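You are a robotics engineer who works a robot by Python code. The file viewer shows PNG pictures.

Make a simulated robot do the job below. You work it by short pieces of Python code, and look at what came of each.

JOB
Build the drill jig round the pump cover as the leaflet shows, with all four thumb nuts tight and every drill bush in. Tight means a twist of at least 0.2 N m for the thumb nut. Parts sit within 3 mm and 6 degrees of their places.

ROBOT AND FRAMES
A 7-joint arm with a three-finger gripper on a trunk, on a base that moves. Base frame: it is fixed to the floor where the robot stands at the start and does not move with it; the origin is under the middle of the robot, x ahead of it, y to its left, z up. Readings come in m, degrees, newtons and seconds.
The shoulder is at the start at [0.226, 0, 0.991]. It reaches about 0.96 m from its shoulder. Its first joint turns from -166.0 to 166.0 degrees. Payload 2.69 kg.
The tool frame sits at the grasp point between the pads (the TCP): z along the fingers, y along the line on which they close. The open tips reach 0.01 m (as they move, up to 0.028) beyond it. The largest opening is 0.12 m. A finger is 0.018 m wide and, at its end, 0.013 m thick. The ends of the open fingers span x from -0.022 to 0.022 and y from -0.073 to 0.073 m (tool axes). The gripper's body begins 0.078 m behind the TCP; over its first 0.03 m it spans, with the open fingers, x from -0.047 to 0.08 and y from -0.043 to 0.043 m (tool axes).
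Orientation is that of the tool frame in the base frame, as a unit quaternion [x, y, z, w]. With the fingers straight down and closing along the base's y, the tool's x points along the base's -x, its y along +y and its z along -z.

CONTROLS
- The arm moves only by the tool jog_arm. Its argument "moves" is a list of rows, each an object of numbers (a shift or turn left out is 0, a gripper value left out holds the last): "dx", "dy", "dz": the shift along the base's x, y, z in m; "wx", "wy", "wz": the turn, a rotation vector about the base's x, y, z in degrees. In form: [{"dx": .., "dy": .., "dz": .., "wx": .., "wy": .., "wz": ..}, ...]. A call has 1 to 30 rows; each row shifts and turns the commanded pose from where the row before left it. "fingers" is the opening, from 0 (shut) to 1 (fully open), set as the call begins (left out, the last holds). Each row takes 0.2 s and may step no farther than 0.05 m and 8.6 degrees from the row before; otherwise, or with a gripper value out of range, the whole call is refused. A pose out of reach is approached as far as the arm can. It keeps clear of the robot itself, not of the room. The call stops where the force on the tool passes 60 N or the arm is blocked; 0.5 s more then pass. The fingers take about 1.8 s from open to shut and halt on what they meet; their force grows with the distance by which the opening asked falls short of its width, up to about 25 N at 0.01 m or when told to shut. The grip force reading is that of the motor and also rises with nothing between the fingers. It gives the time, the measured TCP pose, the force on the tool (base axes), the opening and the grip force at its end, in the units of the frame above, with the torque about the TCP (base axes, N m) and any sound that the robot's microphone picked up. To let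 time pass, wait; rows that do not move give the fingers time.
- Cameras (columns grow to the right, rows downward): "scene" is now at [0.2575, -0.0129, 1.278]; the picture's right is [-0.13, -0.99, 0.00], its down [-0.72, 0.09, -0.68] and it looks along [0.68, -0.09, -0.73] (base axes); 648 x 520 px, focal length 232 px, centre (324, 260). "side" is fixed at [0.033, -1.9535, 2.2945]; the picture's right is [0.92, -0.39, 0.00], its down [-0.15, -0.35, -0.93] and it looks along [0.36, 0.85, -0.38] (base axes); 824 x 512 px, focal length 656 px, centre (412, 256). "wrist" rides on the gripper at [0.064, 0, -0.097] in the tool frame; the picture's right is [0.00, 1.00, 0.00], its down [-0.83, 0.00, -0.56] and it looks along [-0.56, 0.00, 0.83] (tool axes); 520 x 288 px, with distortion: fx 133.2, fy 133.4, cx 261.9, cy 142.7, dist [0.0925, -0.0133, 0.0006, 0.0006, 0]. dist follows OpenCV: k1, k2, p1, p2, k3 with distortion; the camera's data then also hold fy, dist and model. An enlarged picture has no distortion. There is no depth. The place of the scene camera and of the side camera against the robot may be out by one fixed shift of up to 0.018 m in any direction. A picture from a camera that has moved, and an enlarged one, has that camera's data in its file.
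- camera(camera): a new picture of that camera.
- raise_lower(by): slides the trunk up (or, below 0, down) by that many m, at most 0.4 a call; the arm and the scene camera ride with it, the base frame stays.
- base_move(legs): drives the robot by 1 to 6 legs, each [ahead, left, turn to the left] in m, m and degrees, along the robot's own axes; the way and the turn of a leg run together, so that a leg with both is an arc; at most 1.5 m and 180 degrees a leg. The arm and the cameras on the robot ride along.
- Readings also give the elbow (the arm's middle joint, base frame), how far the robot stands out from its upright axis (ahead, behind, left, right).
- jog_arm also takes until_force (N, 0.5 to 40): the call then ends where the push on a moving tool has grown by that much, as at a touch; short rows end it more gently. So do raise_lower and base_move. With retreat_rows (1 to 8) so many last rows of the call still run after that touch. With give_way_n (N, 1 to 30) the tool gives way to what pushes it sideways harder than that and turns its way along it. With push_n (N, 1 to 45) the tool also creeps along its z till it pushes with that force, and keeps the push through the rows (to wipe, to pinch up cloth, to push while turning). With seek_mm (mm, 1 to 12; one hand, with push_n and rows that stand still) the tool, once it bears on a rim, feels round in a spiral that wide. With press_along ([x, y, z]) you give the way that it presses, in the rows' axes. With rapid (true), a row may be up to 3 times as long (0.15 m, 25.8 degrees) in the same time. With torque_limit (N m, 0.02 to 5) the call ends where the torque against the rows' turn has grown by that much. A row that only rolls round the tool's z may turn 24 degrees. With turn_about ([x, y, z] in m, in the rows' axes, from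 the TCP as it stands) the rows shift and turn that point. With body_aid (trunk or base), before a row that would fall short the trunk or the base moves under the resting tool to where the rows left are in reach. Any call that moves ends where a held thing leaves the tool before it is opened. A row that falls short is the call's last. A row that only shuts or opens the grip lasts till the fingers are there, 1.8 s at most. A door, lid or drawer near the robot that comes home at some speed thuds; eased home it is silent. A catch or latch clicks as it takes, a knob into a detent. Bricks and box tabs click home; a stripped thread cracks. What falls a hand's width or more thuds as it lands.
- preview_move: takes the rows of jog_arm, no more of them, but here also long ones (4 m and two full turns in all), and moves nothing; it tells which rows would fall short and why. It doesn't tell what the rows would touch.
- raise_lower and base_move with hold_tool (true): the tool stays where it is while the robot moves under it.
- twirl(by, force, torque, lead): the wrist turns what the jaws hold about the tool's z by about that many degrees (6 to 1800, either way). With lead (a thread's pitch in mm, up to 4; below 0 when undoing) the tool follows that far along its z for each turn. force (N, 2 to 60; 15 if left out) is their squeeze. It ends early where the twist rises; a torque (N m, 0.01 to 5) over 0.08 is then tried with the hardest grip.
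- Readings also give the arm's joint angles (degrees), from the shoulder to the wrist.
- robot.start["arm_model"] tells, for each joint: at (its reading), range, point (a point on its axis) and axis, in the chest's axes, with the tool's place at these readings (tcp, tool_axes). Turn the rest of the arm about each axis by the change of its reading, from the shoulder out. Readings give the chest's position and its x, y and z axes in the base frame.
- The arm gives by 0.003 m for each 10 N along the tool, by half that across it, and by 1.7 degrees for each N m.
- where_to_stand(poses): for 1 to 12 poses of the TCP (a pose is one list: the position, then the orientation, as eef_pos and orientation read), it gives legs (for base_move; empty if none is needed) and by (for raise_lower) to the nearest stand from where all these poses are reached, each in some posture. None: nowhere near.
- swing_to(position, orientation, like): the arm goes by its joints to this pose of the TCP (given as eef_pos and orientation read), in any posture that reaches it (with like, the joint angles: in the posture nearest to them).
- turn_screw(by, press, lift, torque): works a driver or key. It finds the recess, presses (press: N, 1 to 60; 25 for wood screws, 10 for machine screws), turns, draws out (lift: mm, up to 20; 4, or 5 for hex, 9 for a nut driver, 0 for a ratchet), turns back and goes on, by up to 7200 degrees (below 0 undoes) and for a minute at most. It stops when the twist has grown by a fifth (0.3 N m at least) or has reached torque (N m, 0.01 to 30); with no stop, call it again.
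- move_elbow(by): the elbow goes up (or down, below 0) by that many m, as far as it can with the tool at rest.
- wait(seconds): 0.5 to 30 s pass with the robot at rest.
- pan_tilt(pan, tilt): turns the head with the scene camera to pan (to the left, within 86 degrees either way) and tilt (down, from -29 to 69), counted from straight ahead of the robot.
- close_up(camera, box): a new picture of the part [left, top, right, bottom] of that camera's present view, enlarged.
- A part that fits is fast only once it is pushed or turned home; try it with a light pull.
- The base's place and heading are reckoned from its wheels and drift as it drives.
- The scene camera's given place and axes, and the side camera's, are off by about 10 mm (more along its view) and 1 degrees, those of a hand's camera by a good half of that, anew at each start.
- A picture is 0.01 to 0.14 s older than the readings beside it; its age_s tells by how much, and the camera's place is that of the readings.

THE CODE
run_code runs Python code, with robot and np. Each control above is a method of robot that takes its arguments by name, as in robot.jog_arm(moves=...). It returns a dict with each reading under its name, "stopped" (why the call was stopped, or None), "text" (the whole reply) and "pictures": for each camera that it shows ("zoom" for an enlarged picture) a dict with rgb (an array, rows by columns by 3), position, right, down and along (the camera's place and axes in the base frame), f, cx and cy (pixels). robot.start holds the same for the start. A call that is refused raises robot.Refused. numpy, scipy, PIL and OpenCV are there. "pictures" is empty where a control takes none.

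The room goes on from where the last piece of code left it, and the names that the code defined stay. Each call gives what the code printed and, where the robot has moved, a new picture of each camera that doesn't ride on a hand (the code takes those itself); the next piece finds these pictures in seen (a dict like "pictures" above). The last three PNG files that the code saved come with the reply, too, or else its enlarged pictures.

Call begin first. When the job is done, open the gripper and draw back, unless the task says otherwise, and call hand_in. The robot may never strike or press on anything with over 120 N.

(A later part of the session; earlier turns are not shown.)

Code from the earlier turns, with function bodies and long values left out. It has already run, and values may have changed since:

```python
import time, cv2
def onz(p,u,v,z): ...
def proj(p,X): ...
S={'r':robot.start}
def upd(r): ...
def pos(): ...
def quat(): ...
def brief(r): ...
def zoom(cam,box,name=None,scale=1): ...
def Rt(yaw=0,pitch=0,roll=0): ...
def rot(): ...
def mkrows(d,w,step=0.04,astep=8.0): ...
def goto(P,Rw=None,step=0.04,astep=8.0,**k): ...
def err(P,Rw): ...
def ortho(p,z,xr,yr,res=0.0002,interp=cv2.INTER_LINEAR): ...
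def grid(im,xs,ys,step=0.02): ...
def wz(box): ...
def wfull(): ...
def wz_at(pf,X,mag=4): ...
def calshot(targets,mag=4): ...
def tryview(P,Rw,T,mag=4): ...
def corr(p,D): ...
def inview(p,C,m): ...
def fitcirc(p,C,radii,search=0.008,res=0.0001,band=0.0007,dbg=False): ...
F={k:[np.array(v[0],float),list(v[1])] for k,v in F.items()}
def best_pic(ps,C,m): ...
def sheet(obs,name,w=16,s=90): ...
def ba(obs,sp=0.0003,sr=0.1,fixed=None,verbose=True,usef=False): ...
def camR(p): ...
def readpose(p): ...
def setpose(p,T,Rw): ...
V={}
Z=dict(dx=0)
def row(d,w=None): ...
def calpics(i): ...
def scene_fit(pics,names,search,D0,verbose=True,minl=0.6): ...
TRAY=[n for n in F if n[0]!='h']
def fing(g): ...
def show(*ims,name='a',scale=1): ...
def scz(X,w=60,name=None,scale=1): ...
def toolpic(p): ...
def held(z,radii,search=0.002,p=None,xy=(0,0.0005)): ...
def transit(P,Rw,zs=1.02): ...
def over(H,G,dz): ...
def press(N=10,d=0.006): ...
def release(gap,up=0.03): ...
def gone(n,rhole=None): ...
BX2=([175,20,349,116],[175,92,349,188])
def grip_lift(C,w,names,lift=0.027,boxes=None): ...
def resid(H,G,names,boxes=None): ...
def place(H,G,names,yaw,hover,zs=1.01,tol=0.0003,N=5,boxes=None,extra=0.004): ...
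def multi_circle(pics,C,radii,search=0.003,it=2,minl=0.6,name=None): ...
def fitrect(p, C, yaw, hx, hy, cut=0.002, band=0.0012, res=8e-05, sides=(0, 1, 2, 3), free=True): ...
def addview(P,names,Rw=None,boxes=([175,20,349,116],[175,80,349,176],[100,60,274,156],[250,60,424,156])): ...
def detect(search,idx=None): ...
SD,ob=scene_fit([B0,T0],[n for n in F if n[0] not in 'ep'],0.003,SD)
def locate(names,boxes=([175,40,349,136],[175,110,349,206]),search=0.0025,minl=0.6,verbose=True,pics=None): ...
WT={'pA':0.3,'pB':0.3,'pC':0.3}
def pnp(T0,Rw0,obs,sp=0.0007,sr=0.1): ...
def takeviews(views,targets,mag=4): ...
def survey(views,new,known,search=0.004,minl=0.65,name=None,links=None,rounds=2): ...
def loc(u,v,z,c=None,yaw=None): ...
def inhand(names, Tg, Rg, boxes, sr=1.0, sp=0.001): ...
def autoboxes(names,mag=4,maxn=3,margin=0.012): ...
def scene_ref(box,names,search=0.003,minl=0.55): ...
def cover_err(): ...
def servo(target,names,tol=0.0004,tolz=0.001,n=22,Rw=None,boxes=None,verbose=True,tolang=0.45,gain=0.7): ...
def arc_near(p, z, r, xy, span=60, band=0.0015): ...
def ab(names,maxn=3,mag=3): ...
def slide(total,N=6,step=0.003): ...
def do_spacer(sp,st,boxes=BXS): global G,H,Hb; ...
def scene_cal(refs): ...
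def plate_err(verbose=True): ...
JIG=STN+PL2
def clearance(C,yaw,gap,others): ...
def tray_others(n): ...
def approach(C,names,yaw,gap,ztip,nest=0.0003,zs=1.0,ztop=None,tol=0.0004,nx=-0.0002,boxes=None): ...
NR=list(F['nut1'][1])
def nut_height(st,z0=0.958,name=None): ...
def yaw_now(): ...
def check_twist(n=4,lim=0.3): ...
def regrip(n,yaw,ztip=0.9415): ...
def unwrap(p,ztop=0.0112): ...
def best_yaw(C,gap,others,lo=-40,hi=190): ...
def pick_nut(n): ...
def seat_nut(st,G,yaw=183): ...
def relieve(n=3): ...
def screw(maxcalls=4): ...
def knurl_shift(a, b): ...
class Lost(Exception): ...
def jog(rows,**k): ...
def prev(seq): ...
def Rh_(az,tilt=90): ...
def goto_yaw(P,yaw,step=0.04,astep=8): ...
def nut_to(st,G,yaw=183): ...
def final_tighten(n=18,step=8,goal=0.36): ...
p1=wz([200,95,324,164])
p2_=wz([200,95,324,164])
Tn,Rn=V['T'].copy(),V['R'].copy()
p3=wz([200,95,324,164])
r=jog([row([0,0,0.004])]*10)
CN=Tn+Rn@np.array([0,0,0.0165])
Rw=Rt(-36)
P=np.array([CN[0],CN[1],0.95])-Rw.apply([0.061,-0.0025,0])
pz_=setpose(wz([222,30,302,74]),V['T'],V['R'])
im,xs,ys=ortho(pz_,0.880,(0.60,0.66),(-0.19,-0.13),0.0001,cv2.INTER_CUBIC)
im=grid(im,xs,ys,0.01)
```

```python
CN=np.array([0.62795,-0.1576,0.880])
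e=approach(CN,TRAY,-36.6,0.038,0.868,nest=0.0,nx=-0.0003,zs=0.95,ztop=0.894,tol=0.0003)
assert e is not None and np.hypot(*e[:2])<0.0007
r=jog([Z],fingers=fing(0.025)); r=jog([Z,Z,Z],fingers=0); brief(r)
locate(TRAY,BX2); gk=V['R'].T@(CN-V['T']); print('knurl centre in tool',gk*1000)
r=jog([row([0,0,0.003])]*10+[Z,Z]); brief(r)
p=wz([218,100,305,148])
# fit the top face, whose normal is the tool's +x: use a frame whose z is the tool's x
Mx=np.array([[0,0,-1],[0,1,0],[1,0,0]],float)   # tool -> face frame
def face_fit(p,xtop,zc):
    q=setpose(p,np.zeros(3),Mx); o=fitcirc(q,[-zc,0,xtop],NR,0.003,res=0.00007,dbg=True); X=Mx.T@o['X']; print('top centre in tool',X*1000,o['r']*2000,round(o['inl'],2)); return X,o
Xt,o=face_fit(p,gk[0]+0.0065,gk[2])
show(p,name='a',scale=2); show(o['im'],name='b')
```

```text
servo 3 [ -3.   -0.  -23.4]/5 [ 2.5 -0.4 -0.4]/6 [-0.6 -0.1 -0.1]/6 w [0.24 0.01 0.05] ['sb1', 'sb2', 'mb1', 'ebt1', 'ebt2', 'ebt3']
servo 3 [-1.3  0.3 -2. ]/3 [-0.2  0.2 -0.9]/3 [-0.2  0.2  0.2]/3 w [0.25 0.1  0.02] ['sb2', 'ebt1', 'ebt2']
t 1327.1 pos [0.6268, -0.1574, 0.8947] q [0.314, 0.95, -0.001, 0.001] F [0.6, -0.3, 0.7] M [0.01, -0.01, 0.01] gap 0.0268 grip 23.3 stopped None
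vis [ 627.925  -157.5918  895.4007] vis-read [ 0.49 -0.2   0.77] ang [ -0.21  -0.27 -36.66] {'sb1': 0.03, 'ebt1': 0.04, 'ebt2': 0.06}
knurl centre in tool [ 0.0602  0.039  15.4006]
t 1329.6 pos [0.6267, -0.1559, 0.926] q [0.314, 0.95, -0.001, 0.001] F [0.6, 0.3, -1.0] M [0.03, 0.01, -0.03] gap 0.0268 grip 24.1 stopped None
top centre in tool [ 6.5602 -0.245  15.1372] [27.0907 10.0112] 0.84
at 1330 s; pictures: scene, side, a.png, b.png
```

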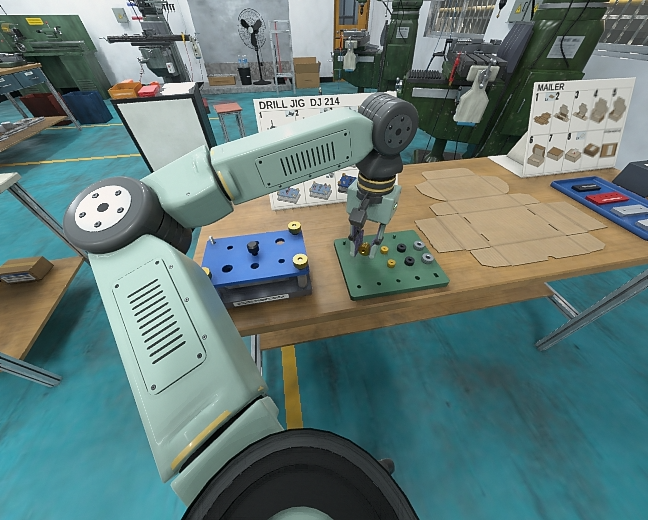

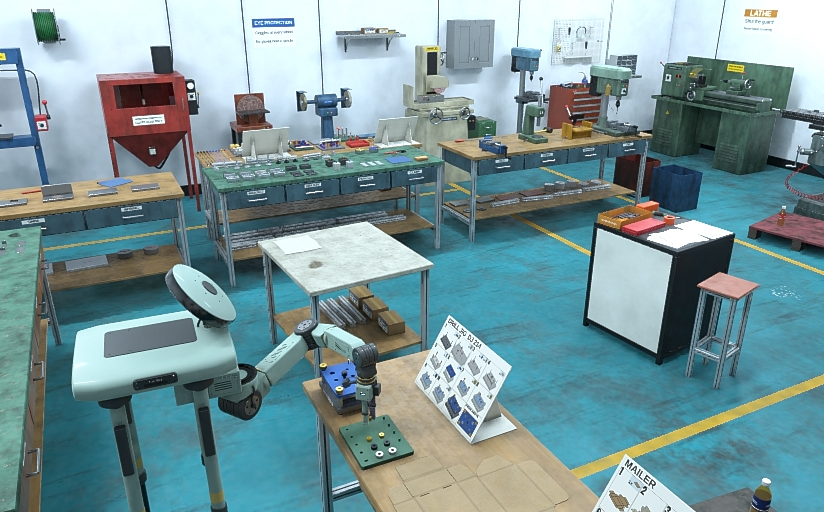

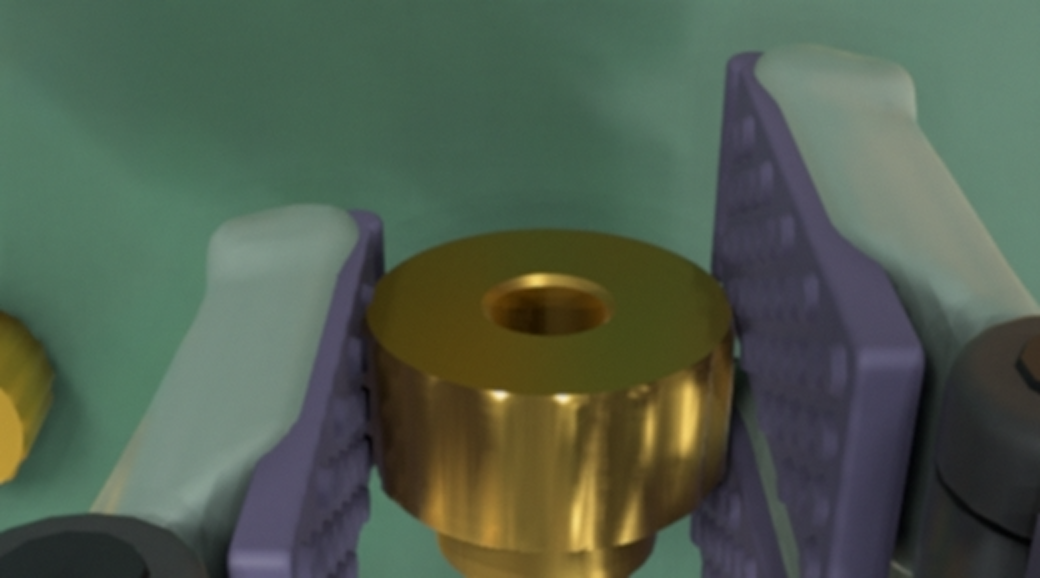

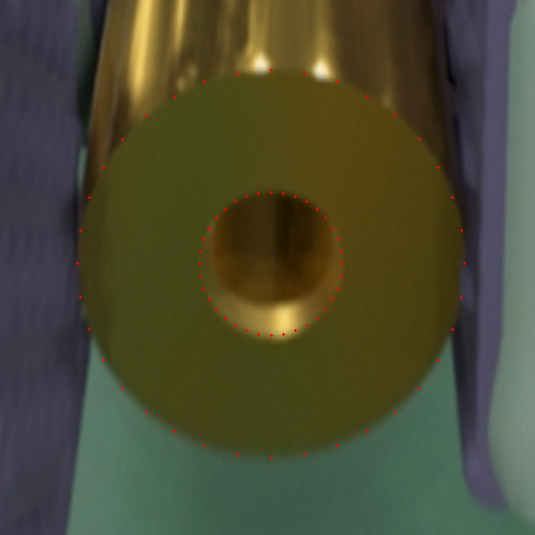

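```python
ps_=corr(seen['scene'],SD); print('table corner',onz(ps_,20,178,0.85),onz(ps_,20,178,0.95))
G=np.array([Xt[0]-0.021,-0.0002,0.0153])
p_=pos(); goto([p_[0],p_[1],1.03],None,step=0.008)
goto_yaw([0.64,0.10,1.035],125,0.012,5); brief(S['r'])
print(prev([([0.645,0.12,1.04],Rh_(-55,45)),([0.645,0.14,1.04],Rh_(-55,90))]))
goto([0.645,0.12,1.04],Rh_(-55,45),step=0.01,astep=3); print(S['r']['joint angles'],S['r']['elbow'])
goto([0.645,0.14,1.04],Rh_(-55,90),step=0.01,astep=3); print(S['r']['joint angles'],S['r']['elbow']); brief(S['r'])
p=wz([218,100,305,148]); Xt2,o=face_fit(p,Xt[0],Xt[2])
show(wfull(),name='a',scale=2)
```

```text
table corner [1.2626 1.0289 0.85  ] [1.0238 0.7786 0.95  ]
t 1340.2 pos [0.6426, 0.1029, 1.0328] q [0.887, -0.462, 0.0, -0.001] F [-0.3, -0.5, -1.4] M [-0.03, 0.01, 0.0] gap 0.0268 grip 23.7 stopped None
every row is in reach
[-88.4, 90.2, 55.6, 110.6, 55.8, 81.2, 24.6] [0.267, 0.3586, 1.0099]
[-92.9, 54.9, 53.1, 116.3, 51.6, 64.6, 40.0] [0.2411, 0.3071, 0.7996]
t 1347.4 pos [0.6439, 0.1408, 1.0408] q [0.626, -0.327, 0.629, 0.324] F [-0.4, -0.4, -0.8] M [-0.02, -0.04, -0.01] gap 0.0268 grip 23.4 stopped None
top centre in tool [ 6.5602 -0.245  15.1958] [27.2367  9.9362] 0.8
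at 1347 s; pictures: scene, side, a.png
```

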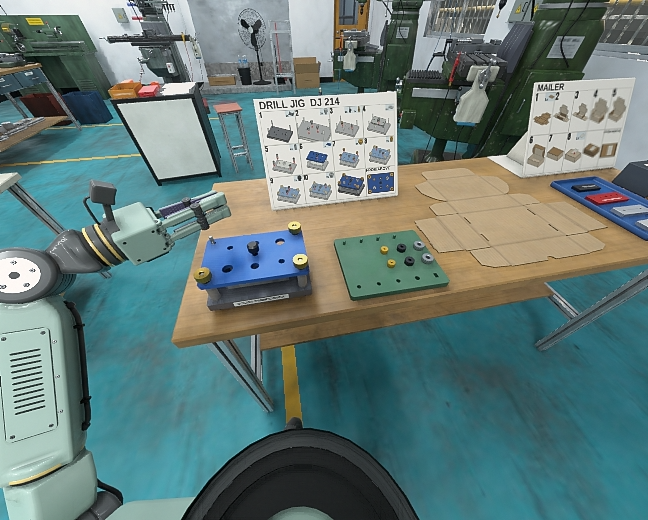

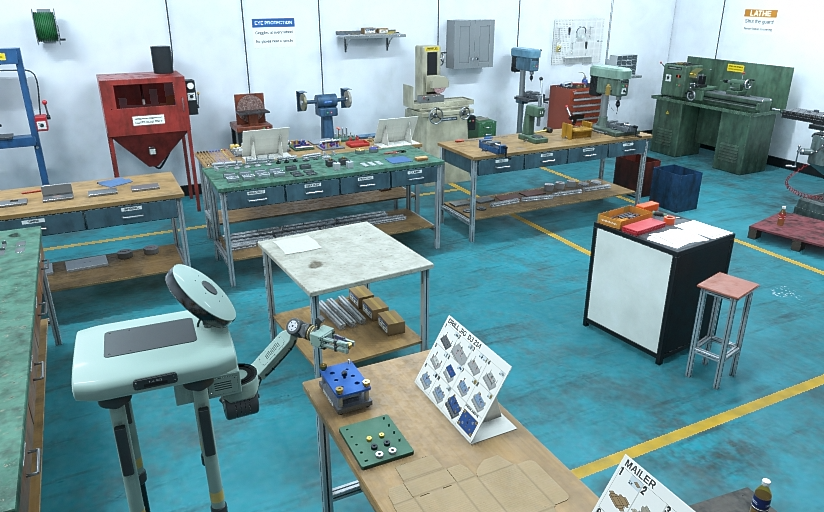

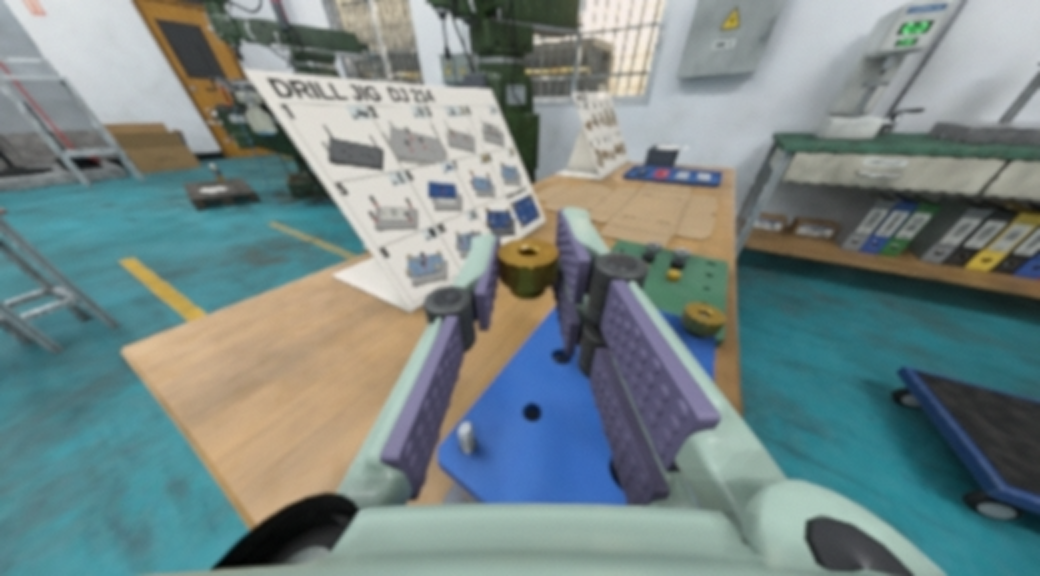

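```python
H=F['sBL'][0].copy(); Rw=Rh_(-55,90); P=H-Rw.apply(G); print(P)
goto(P+[0,0,0.05],Rw,step=0.008); goto(P+[0,0,0.022],Rw,step=0.005); print(S['r']['joint angles'],S['r']['elbow'])
BXH=([218,135,305,183],[262,100,392,172],[200,100,330,172])
locate(JIG,BXH); print('err',(V['T']+V['R']@G-H)*1000)
sheet(V['obs'],'b',w=6,s=130)
show(wfull(),*V['ps'][:1],name='a',scale=1.7); zs=scz(H+[0,0,0.01],60,'c',1.5)
```

```text
[0.6565 0.182  0.9692]
[-92.9, 51.1, 54.3, 108.6, 51.8, 71.1, 48.0] [0.24, 0.2948, 0.781]
vis [658.4329 181.175  992.3303] vis-read [-0.85  0.19  0.69] ang [-93.95  49.14  94.33] {'sBL': 0.04, 'rsR': 0.06, 'rmF': 0.08, 'nFR': 0.19}
err [ 1.8599 -0.7972 23.0516]
at 1351 s; pictures: scene, side, b.png, a.png, c.png
```

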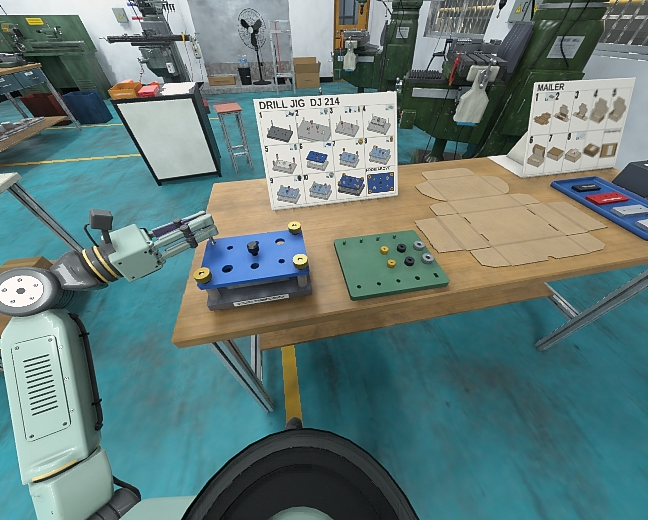

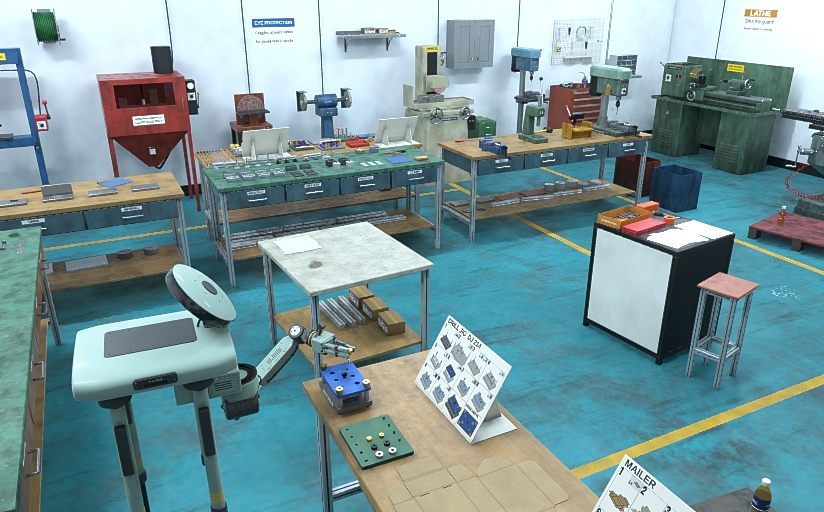

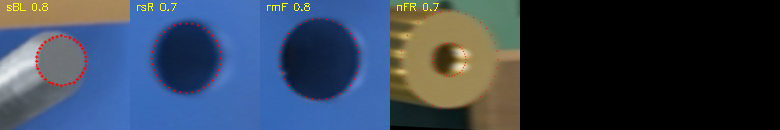

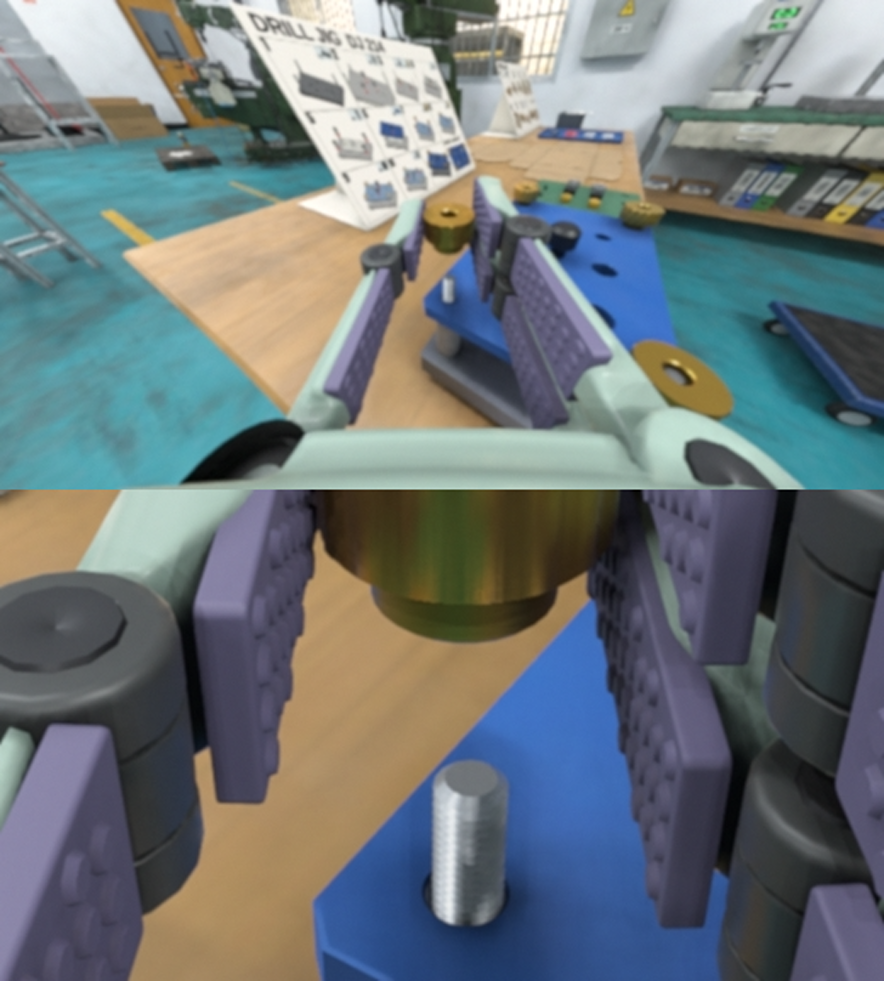

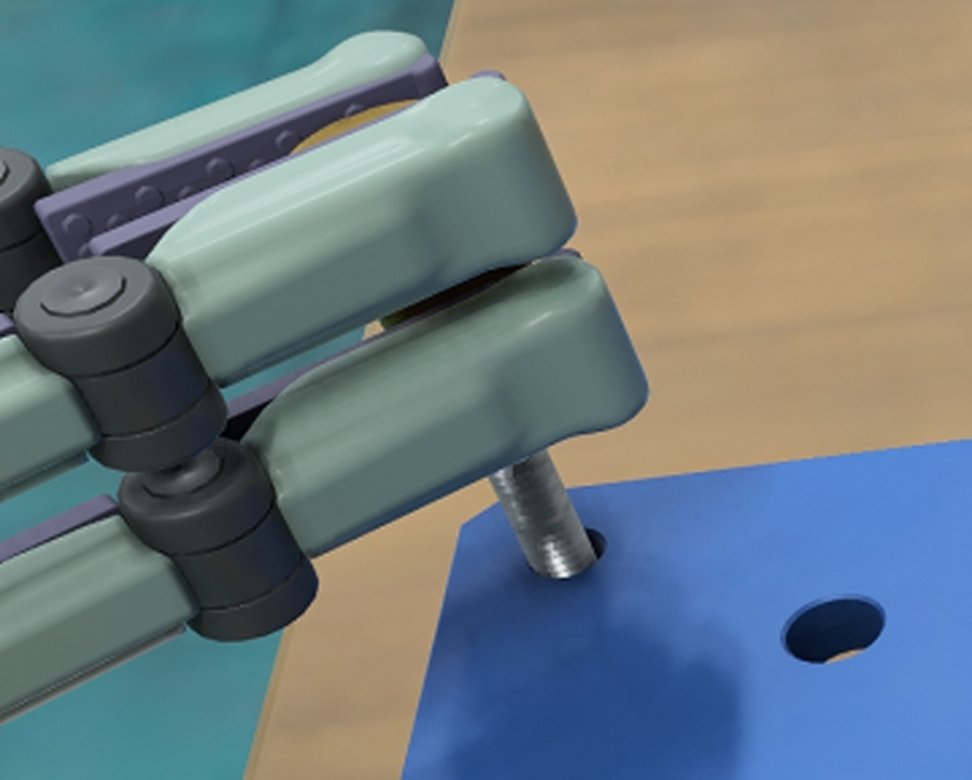

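```python
BXH=([218,125,305,173],[290,100,420,172],[262,85,392,157])
e=servo(over(H,G,0.009),JIG,Rw=Rw,tol=0.0005,boxes=BXH,tolang=0.4); print(V['e']*1000)
p1=V['ps'][0]
e=servo(over(H,G,0.003),JIG,Rw=Rw,tol=0.0004,boxes=BXH,tolang=0.4); print(V['e']*1000)
p2_=V['ps'][0]
assert e is not None and np.hypot(*e[:2])<0.0008
r=slide(0.012,N=3,step=0.001); resid(H,G,[n for n in JIG if n!='sBL'],BXH)
show(p1,p2_,V['ps'][0],name='a',scale=1.3); zs=scz(H+[0,0,0.0],60,'c',1.5)
```

```text
servo 3 [ -1.8   0.8 -14.1]/4 [-0.6 -1.2  0.1]/4 [-0.   0.5  0.6]/3 w [ 0.4  -0.31  0.01] ['sBL', 'rsR', 'rmF']
[0.0296 0.0258 0.058 ]
servo 4 [-0.1  0.9 -0.5]/3 [-0.   1.1 -0.2]/3 [-0.2 -0.2 -0. ]/3 w [ 0.05  0.02 -0.11] ['rsR', 'rlR', 'rmF']
[0.0973 0.0852 0.0438]
t 1356.9 pos [0.6557, 0.1842, 0.9602] q [0.626, -0.326, 0.629, 0.326] F [0.1, -0.4, 0.5] M [-0.01, 0.0, -0.01] gap 0.0268 grip 24.0 stopped None
part-hole mm [ 0.3   0.01 -8.22] ['rlL', 'rlR', 'rmF', 'rmB']
at 1357 s; pictures: scene, side, a.png, c.png
```

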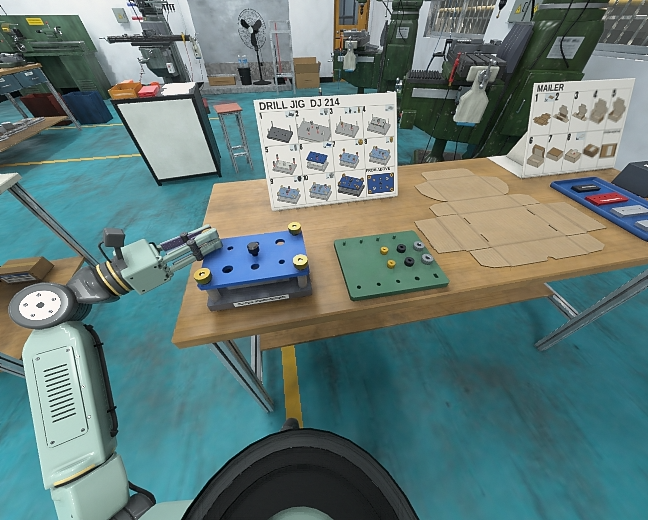

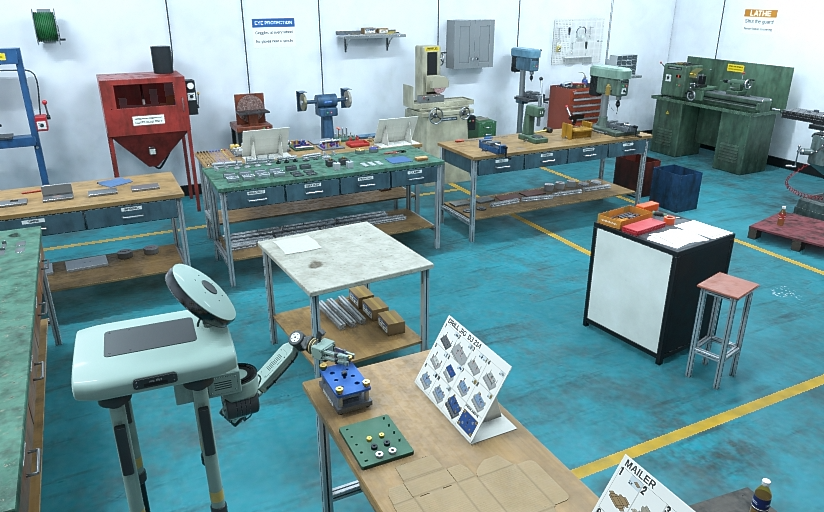

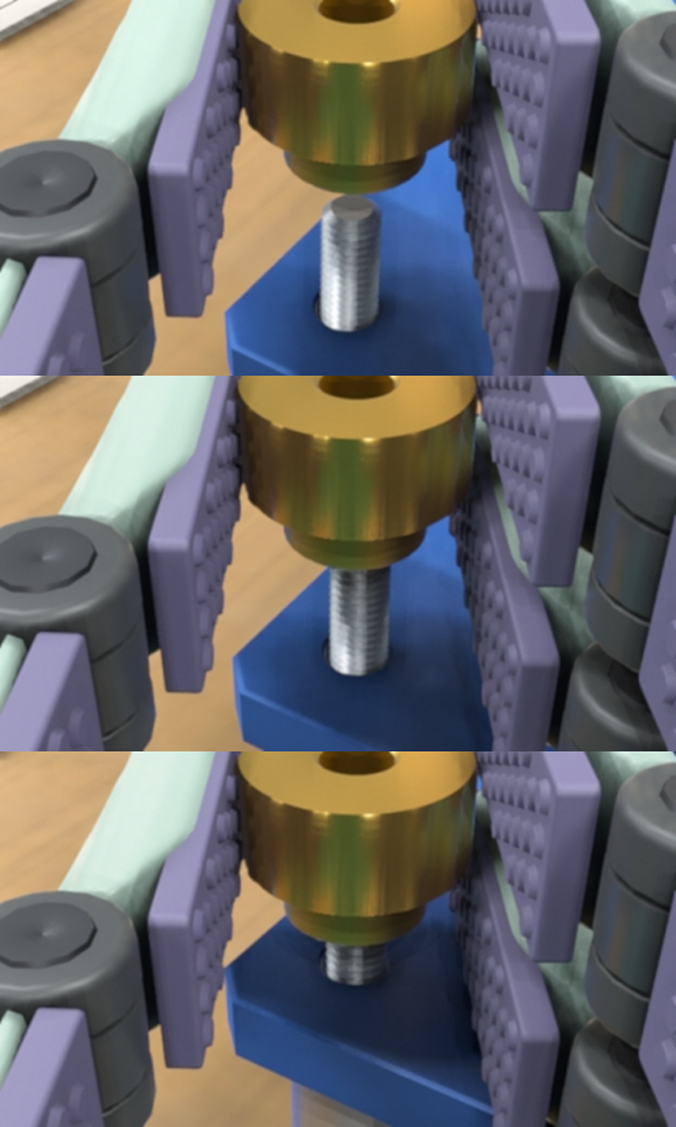

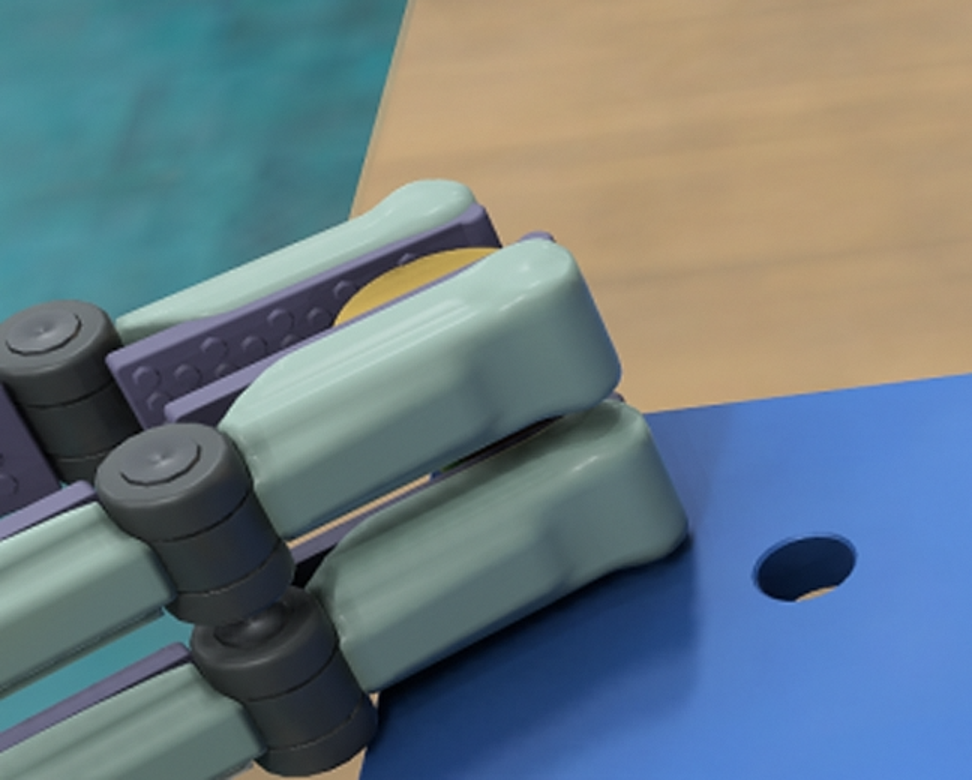

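```python
import inspect
print(pos(), rot())
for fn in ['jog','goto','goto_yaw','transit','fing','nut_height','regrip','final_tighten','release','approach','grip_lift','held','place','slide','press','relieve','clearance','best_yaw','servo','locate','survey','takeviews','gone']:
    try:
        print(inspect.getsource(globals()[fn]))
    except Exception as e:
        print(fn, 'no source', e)
```

```text
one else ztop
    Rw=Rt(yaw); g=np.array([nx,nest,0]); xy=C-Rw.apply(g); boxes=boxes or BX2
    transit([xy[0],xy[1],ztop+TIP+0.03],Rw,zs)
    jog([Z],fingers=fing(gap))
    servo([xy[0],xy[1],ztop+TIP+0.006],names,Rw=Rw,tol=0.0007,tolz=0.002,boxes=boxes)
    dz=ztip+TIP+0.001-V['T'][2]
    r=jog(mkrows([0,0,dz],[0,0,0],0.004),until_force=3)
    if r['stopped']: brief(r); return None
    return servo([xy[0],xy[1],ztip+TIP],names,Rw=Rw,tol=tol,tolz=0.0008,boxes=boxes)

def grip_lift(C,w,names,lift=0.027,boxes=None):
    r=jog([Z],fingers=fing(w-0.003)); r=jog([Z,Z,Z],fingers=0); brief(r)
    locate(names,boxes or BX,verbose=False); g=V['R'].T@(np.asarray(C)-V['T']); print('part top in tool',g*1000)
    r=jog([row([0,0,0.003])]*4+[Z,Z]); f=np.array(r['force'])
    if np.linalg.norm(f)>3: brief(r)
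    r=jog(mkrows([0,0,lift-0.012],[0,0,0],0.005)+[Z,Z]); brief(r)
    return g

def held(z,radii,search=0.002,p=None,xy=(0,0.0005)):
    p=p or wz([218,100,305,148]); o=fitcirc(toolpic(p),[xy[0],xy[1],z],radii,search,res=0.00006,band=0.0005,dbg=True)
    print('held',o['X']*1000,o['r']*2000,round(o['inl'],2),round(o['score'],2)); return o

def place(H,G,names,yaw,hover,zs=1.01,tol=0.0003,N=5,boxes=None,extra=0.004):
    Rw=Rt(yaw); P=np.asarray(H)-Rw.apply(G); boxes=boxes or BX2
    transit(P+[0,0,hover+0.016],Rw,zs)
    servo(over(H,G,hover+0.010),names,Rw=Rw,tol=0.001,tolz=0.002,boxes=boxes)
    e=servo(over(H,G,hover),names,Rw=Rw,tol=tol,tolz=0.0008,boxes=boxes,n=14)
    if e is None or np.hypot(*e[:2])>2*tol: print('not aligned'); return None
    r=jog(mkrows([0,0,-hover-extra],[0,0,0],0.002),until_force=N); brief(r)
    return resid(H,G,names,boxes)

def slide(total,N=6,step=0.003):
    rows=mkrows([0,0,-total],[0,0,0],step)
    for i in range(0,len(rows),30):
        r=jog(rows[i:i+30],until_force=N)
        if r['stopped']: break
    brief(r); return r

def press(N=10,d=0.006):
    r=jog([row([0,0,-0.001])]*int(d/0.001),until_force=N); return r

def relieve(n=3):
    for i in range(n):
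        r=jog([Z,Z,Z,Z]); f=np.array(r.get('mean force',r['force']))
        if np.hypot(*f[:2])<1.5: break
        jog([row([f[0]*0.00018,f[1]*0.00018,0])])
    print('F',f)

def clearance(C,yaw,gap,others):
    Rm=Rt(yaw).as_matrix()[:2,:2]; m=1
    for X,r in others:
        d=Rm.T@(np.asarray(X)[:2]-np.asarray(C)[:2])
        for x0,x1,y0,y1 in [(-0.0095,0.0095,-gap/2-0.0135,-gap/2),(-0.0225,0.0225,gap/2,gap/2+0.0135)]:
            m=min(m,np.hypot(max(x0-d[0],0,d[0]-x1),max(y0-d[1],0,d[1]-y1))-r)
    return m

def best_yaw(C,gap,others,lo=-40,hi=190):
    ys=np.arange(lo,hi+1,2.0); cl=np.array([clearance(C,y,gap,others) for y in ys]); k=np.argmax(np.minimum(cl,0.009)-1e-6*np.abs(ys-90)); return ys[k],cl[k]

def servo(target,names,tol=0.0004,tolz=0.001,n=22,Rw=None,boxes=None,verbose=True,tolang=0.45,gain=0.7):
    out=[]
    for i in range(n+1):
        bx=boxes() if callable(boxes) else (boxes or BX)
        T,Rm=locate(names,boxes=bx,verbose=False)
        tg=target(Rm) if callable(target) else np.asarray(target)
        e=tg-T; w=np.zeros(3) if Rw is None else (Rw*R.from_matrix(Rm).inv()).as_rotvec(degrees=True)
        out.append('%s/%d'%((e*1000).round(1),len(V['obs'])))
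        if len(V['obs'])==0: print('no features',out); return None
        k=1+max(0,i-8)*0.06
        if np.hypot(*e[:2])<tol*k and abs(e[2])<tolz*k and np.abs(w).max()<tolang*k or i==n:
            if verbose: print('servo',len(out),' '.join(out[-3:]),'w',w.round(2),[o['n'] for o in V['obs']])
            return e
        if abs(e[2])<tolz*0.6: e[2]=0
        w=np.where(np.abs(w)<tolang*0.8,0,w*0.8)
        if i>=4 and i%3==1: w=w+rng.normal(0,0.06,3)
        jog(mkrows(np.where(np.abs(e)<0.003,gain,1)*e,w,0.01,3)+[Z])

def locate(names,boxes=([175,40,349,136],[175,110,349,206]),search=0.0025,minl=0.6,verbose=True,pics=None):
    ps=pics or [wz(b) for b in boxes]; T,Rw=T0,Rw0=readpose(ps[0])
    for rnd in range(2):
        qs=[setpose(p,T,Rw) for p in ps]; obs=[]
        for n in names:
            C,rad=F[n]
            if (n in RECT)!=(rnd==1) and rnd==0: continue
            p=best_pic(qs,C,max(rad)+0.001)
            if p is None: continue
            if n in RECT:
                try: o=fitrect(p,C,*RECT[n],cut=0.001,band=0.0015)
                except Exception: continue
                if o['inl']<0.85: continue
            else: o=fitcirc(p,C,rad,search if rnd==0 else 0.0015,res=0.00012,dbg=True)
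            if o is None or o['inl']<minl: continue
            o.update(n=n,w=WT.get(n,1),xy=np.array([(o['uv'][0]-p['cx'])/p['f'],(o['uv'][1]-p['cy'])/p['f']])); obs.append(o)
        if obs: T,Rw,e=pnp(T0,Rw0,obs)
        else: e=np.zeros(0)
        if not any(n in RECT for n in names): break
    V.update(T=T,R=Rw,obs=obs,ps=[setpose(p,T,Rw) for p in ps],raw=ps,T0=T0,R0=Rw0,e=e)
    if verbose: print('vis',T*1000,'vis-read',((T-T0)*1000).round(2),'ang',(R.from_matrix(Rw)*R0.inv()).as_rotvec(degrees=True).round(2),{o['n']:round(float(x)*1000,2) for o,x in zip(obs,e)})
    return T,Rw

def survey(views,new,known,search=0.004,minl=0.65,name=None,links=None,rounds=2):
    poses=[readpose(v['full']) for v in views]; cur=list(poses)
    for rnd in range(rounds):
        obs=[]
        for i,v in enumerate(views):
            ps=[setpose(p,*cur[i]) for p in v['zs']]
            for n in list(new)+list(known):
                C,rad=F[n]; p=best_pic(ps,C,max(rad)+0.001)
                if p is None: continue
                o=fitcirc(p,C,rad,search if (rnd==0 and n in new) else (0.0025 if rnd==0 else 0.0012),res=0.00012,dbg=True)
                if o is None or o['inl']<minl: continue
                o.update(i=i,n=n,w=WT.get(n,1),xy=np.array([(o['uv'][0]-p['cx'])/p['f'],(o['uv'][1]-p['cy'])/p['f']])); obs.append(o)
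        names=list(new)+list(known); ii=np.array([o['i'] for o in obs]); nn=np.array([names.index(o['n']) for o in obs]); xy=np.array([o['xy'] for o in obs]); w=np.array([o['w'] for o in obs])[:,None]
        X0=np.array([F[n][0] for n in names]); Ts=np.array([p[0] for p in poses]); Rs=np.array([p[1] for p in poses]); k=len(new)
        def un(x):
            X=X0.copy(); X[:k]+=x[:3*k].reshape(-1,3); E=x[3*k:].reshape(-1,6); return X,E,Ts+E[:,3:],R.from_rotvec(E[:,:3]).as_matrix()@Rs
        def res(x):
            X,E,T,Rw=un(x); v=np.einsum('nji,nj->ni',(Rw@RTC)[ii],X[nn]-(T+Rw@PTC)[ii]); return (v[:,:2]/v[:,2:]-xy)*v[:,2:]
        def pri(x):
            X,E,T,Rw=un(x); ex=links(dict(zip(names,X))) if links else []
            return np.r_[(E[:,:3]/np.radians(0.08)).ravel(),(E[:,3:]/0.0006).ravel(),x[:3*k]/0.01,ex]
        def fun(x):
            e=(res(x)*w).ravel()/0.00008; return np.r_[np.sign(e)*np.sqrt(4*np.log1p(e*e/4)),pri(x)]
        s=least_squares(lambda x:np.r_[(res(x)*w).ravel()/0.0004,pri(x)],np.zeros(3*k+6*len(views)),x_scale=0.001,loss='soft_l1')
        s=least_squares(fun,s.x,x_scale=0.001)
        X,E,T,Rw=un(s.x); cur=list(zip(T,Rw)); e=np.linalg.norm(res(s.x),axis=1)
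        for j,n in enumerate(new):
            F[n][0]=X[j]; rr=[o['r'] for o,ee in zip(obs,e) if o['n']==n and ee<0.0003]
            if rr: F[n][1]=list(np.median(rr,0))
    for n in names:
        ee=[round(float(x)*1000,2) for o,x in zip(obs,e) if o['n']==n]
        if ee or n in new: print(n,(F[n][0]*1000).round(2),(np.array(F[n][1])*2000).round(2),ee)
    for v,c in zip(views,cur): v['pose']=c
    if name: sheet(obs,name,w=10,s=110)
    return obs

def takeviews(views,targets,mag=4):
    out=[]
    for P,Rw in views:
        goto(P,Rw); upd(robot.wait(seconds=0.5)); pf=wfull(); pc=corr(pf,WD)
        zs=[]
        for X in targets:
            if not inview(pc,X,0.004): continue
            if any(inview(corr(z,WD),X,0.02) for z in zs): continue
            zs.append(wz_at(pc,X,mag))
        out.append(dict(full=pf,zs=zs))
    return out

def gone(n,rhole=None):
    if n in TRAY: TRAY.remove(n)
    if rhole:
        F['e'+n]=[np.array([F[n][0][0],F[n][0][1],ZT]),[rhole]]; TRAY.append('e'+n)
at 1357 s; pictures: none, as the robot has not moved
```

```python
print(pos(), rot().as_quat())
print(JIG, TRAY, NR)
```

```text
[0.6557 0.1842 0.9602] [ 0.626 -0.326  0.629  0.326]
['sBL', 'rsL', 'rsR', 'rlL', 'rlR', 'rmF', 'rmB', 'nBR', 'nFL', 'nFR'] ['sb1', 'sb2', 'mb1', 'mb2', 'lb1', 'lb2', 'ebt1', 'ebt2', 'ebt3', 'erp'] [np.float64(0.013694159029744402), np.float64(0.004598414380846731)]
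at 1357 s; pictures: none, as the robot has not moved
```

```python
r=jog([Z,Z,Z],fingers=fing(0.042)); brief(r)
a=wfull(); b=scz(F['sBL'][0],0.12,name='b',scale=1) if False else None
r=jog([row([0,0,0.004])]*10+[Z],until_force=4); brief(r)
a2=wfull()
show(a['rgb'],a2['rgb'],name='a',scale=1.5)
print(S['r']['joint angles'],S['r']['elbow'])
```

```text
t 1358.1 pos [0.6558, 0.1843, 0.9603] q [0.626, -0.326, 0.628, 0.327] F [0.4, 0.2, 0.7] M [0.0, -0.01, -0.01] gap 0.0422 grip 0.0 stopped None
t 1360.5 pos [0.6543, 0.1843, 0.9972] q [0.627, -0.326, 0.628, 0.326] F [0.6, 1.3, 0.0] M [0.01, -0.01, 0.01] gap 0.0422 grip 0.1 stopped None
[-93.1, 51.6, 54.0, 108.5, 51.1, 71.1, 48.0] [0.2391, 0.2962, 0.7857]
at 1361 s; pictures: scene, side, a.png
```

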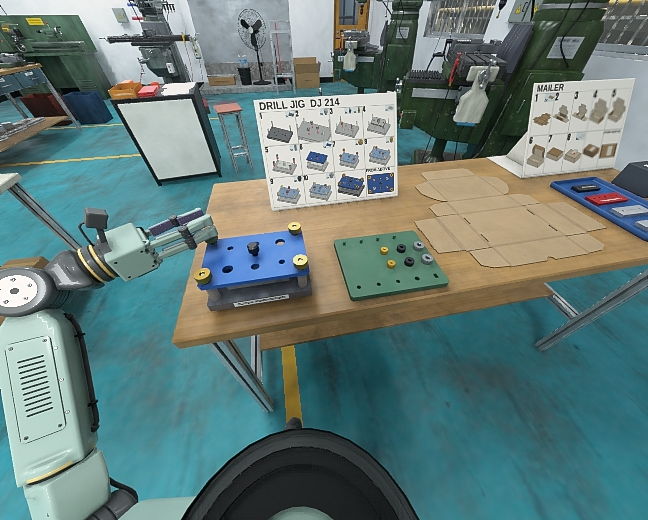

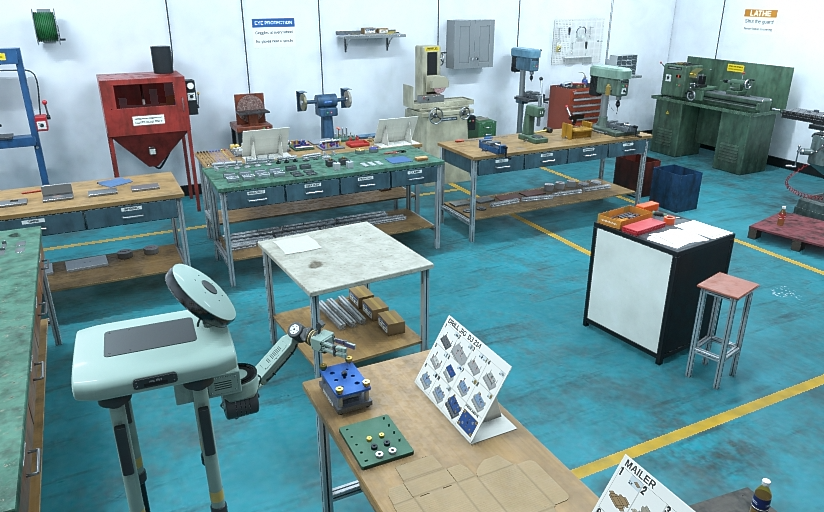

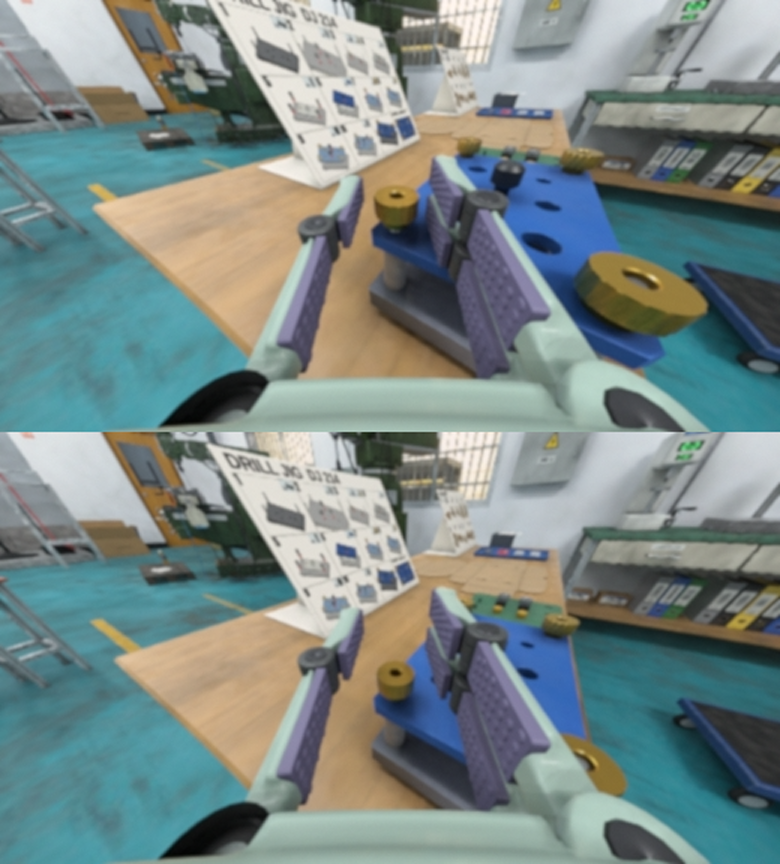

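```python
goto([0.654,0.184,1.05],None,step=0.015)
print(S['r']['joint angles'],S['r']['elbow'])
goto([0.65,0.15,1.05],Rh_(-55,67),step=0.01,astep=4); print(S['r']['joint angles'],S['r']['elbow'])
goto([0.645,0.12,1.05],Rh_(-55,45),step=0.01,astep=4); print(S['r']['joint angles'],S['r']['elbow'])
```

```text
[-90.7, 57.7, 50.0, 107.9, 48.6, 69.2, 43.2] [0.2491, 0.3177, 0.8205]
[-91.4, 74.5, 53.4, 110.0, 53.0, 73.8, 33.3] [0.2441, 0.3531, 0.9176]
[-88.1, 91.0, 55.2, 110.2, 55.6, 81.1, 24.4] [0.2682, 0.357, 1.0157]
at 1365 s; pictures: scene, side
```

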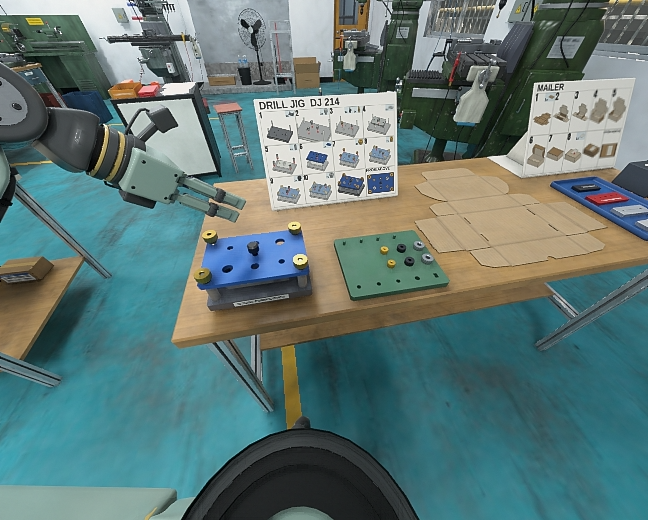

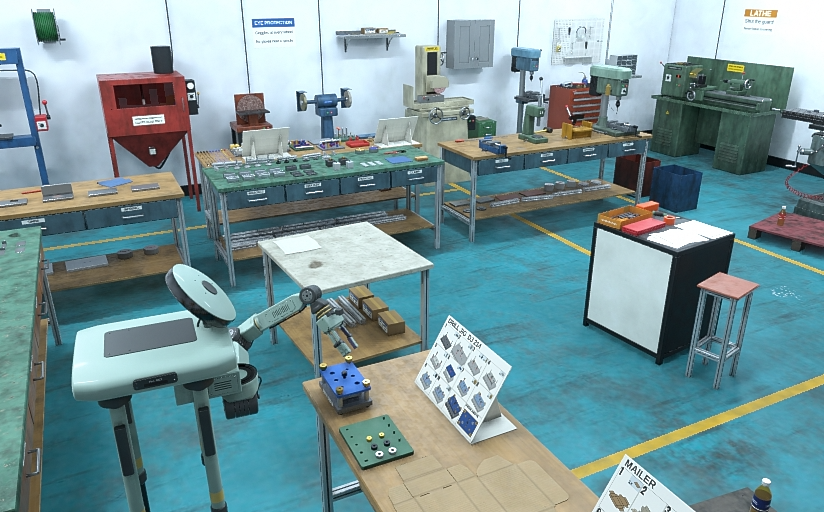

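```python
goto([0.65,0.14,1.05],Rh_(-55,22),step=0.01,astep=4); print(S['r']['joint angles'],S['r']['elbow'])
goto([0.655,0.16,1.05],Rt(125),step=0.01,astep=4); print(S['r']['joint angles'],S['r']['elbow'], yaw_now())
if S['r']['joint angles'][5]>106:
    upd(robot.move_elbow(by=0.05)); print(S['r']['joint angles'],S['r']['elbow'])
z=nut_height('sBL',0.962)
show(V['sp']['rgb'],name='a',scale=1)
```

```text
[-82.5, 105.4, 59.9, 101.4, 57.1, 94.8, 24.2] [0.3006, 0.3357, 1.1047]
[-73.9, 116.6, 68.9, 93.4, 60.9, 107.3, 26.0] [0.3441, 0.293, 1.1655] 125.07497254431262
[-74.0, 116.5, 68.9, 93.4, 60.8, 107.3, 26.0] [0.3447, 0.2935, 1.1642]
sBL top 962.81 gap to plate 5.41 lateral 0.13 inl 0.97 8
at 1369 s; pictures: scene, side, a.png
```

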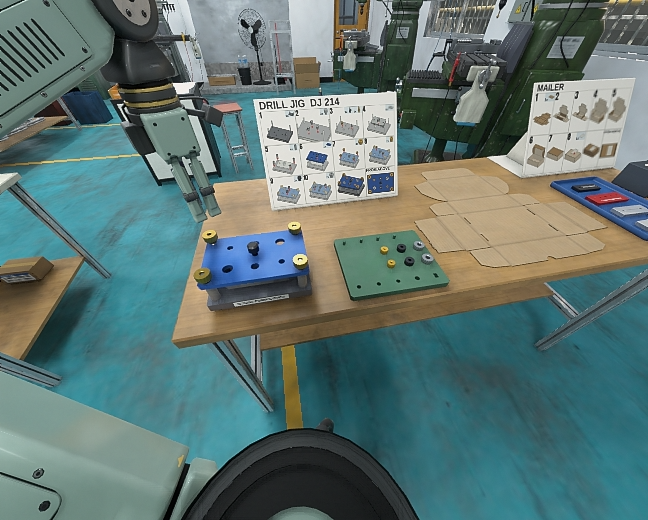

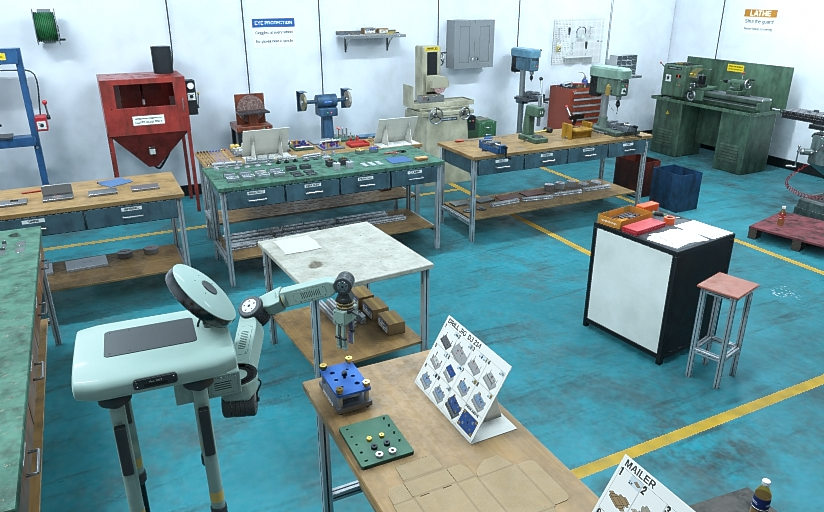

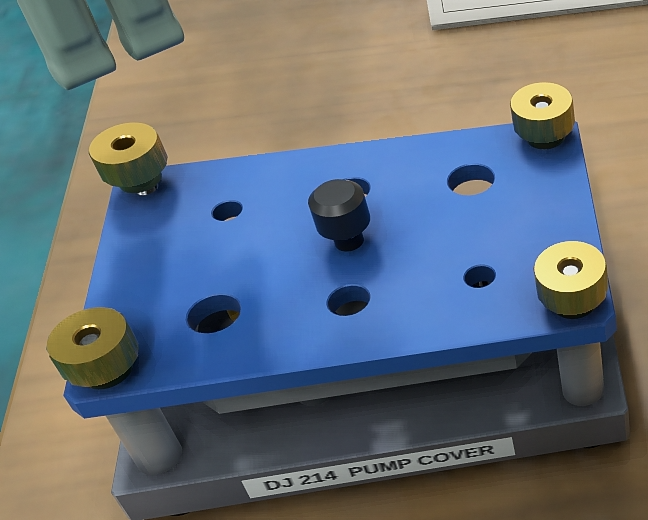

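```python
H=F['sBL'][0]
F['nBL']=[np.array([H[0],H[1],z]),list(NR)]; JIG.remove('sBL'); JIG.append('nBL'); WT['nBL']=0.2
e=regrip('nBL',185,0.948); print(e, S['r']['joint angles'],S['r']['elbow'],S['r']['finger_gap'])
show(wz([175,60,349,156])['rgb'],name='a',scale=1.2)
```

```text
servo 2 [-1.3 -0.2 -2.4]/5 [ 0.  -0.5 -1.7]/5 w [ 0.2  -0.16  0.02] ['rsR', 'rlL', 'rlR', 'nFL', 'nBL']
servo 17 [-0.   0.5  0.5]/6 [ 1.1  0.4 -0.6]/6 [-0.2 -0.5 -0.4]/6 w [ 0.21 -0.26  0.01] ['rsR', 'rlL', 'rlR', 'rmB', 'nFL', 'nBL']
[-0.0002 -0.0005 -0.0004] [-75.4, 111.1, 74.6, 99.2, 66.0, 100.8, -33.9] [0.3415, 0.3145, 1.1308] 0.0422
at 1382 s; pictures: scene, side, a.png
```

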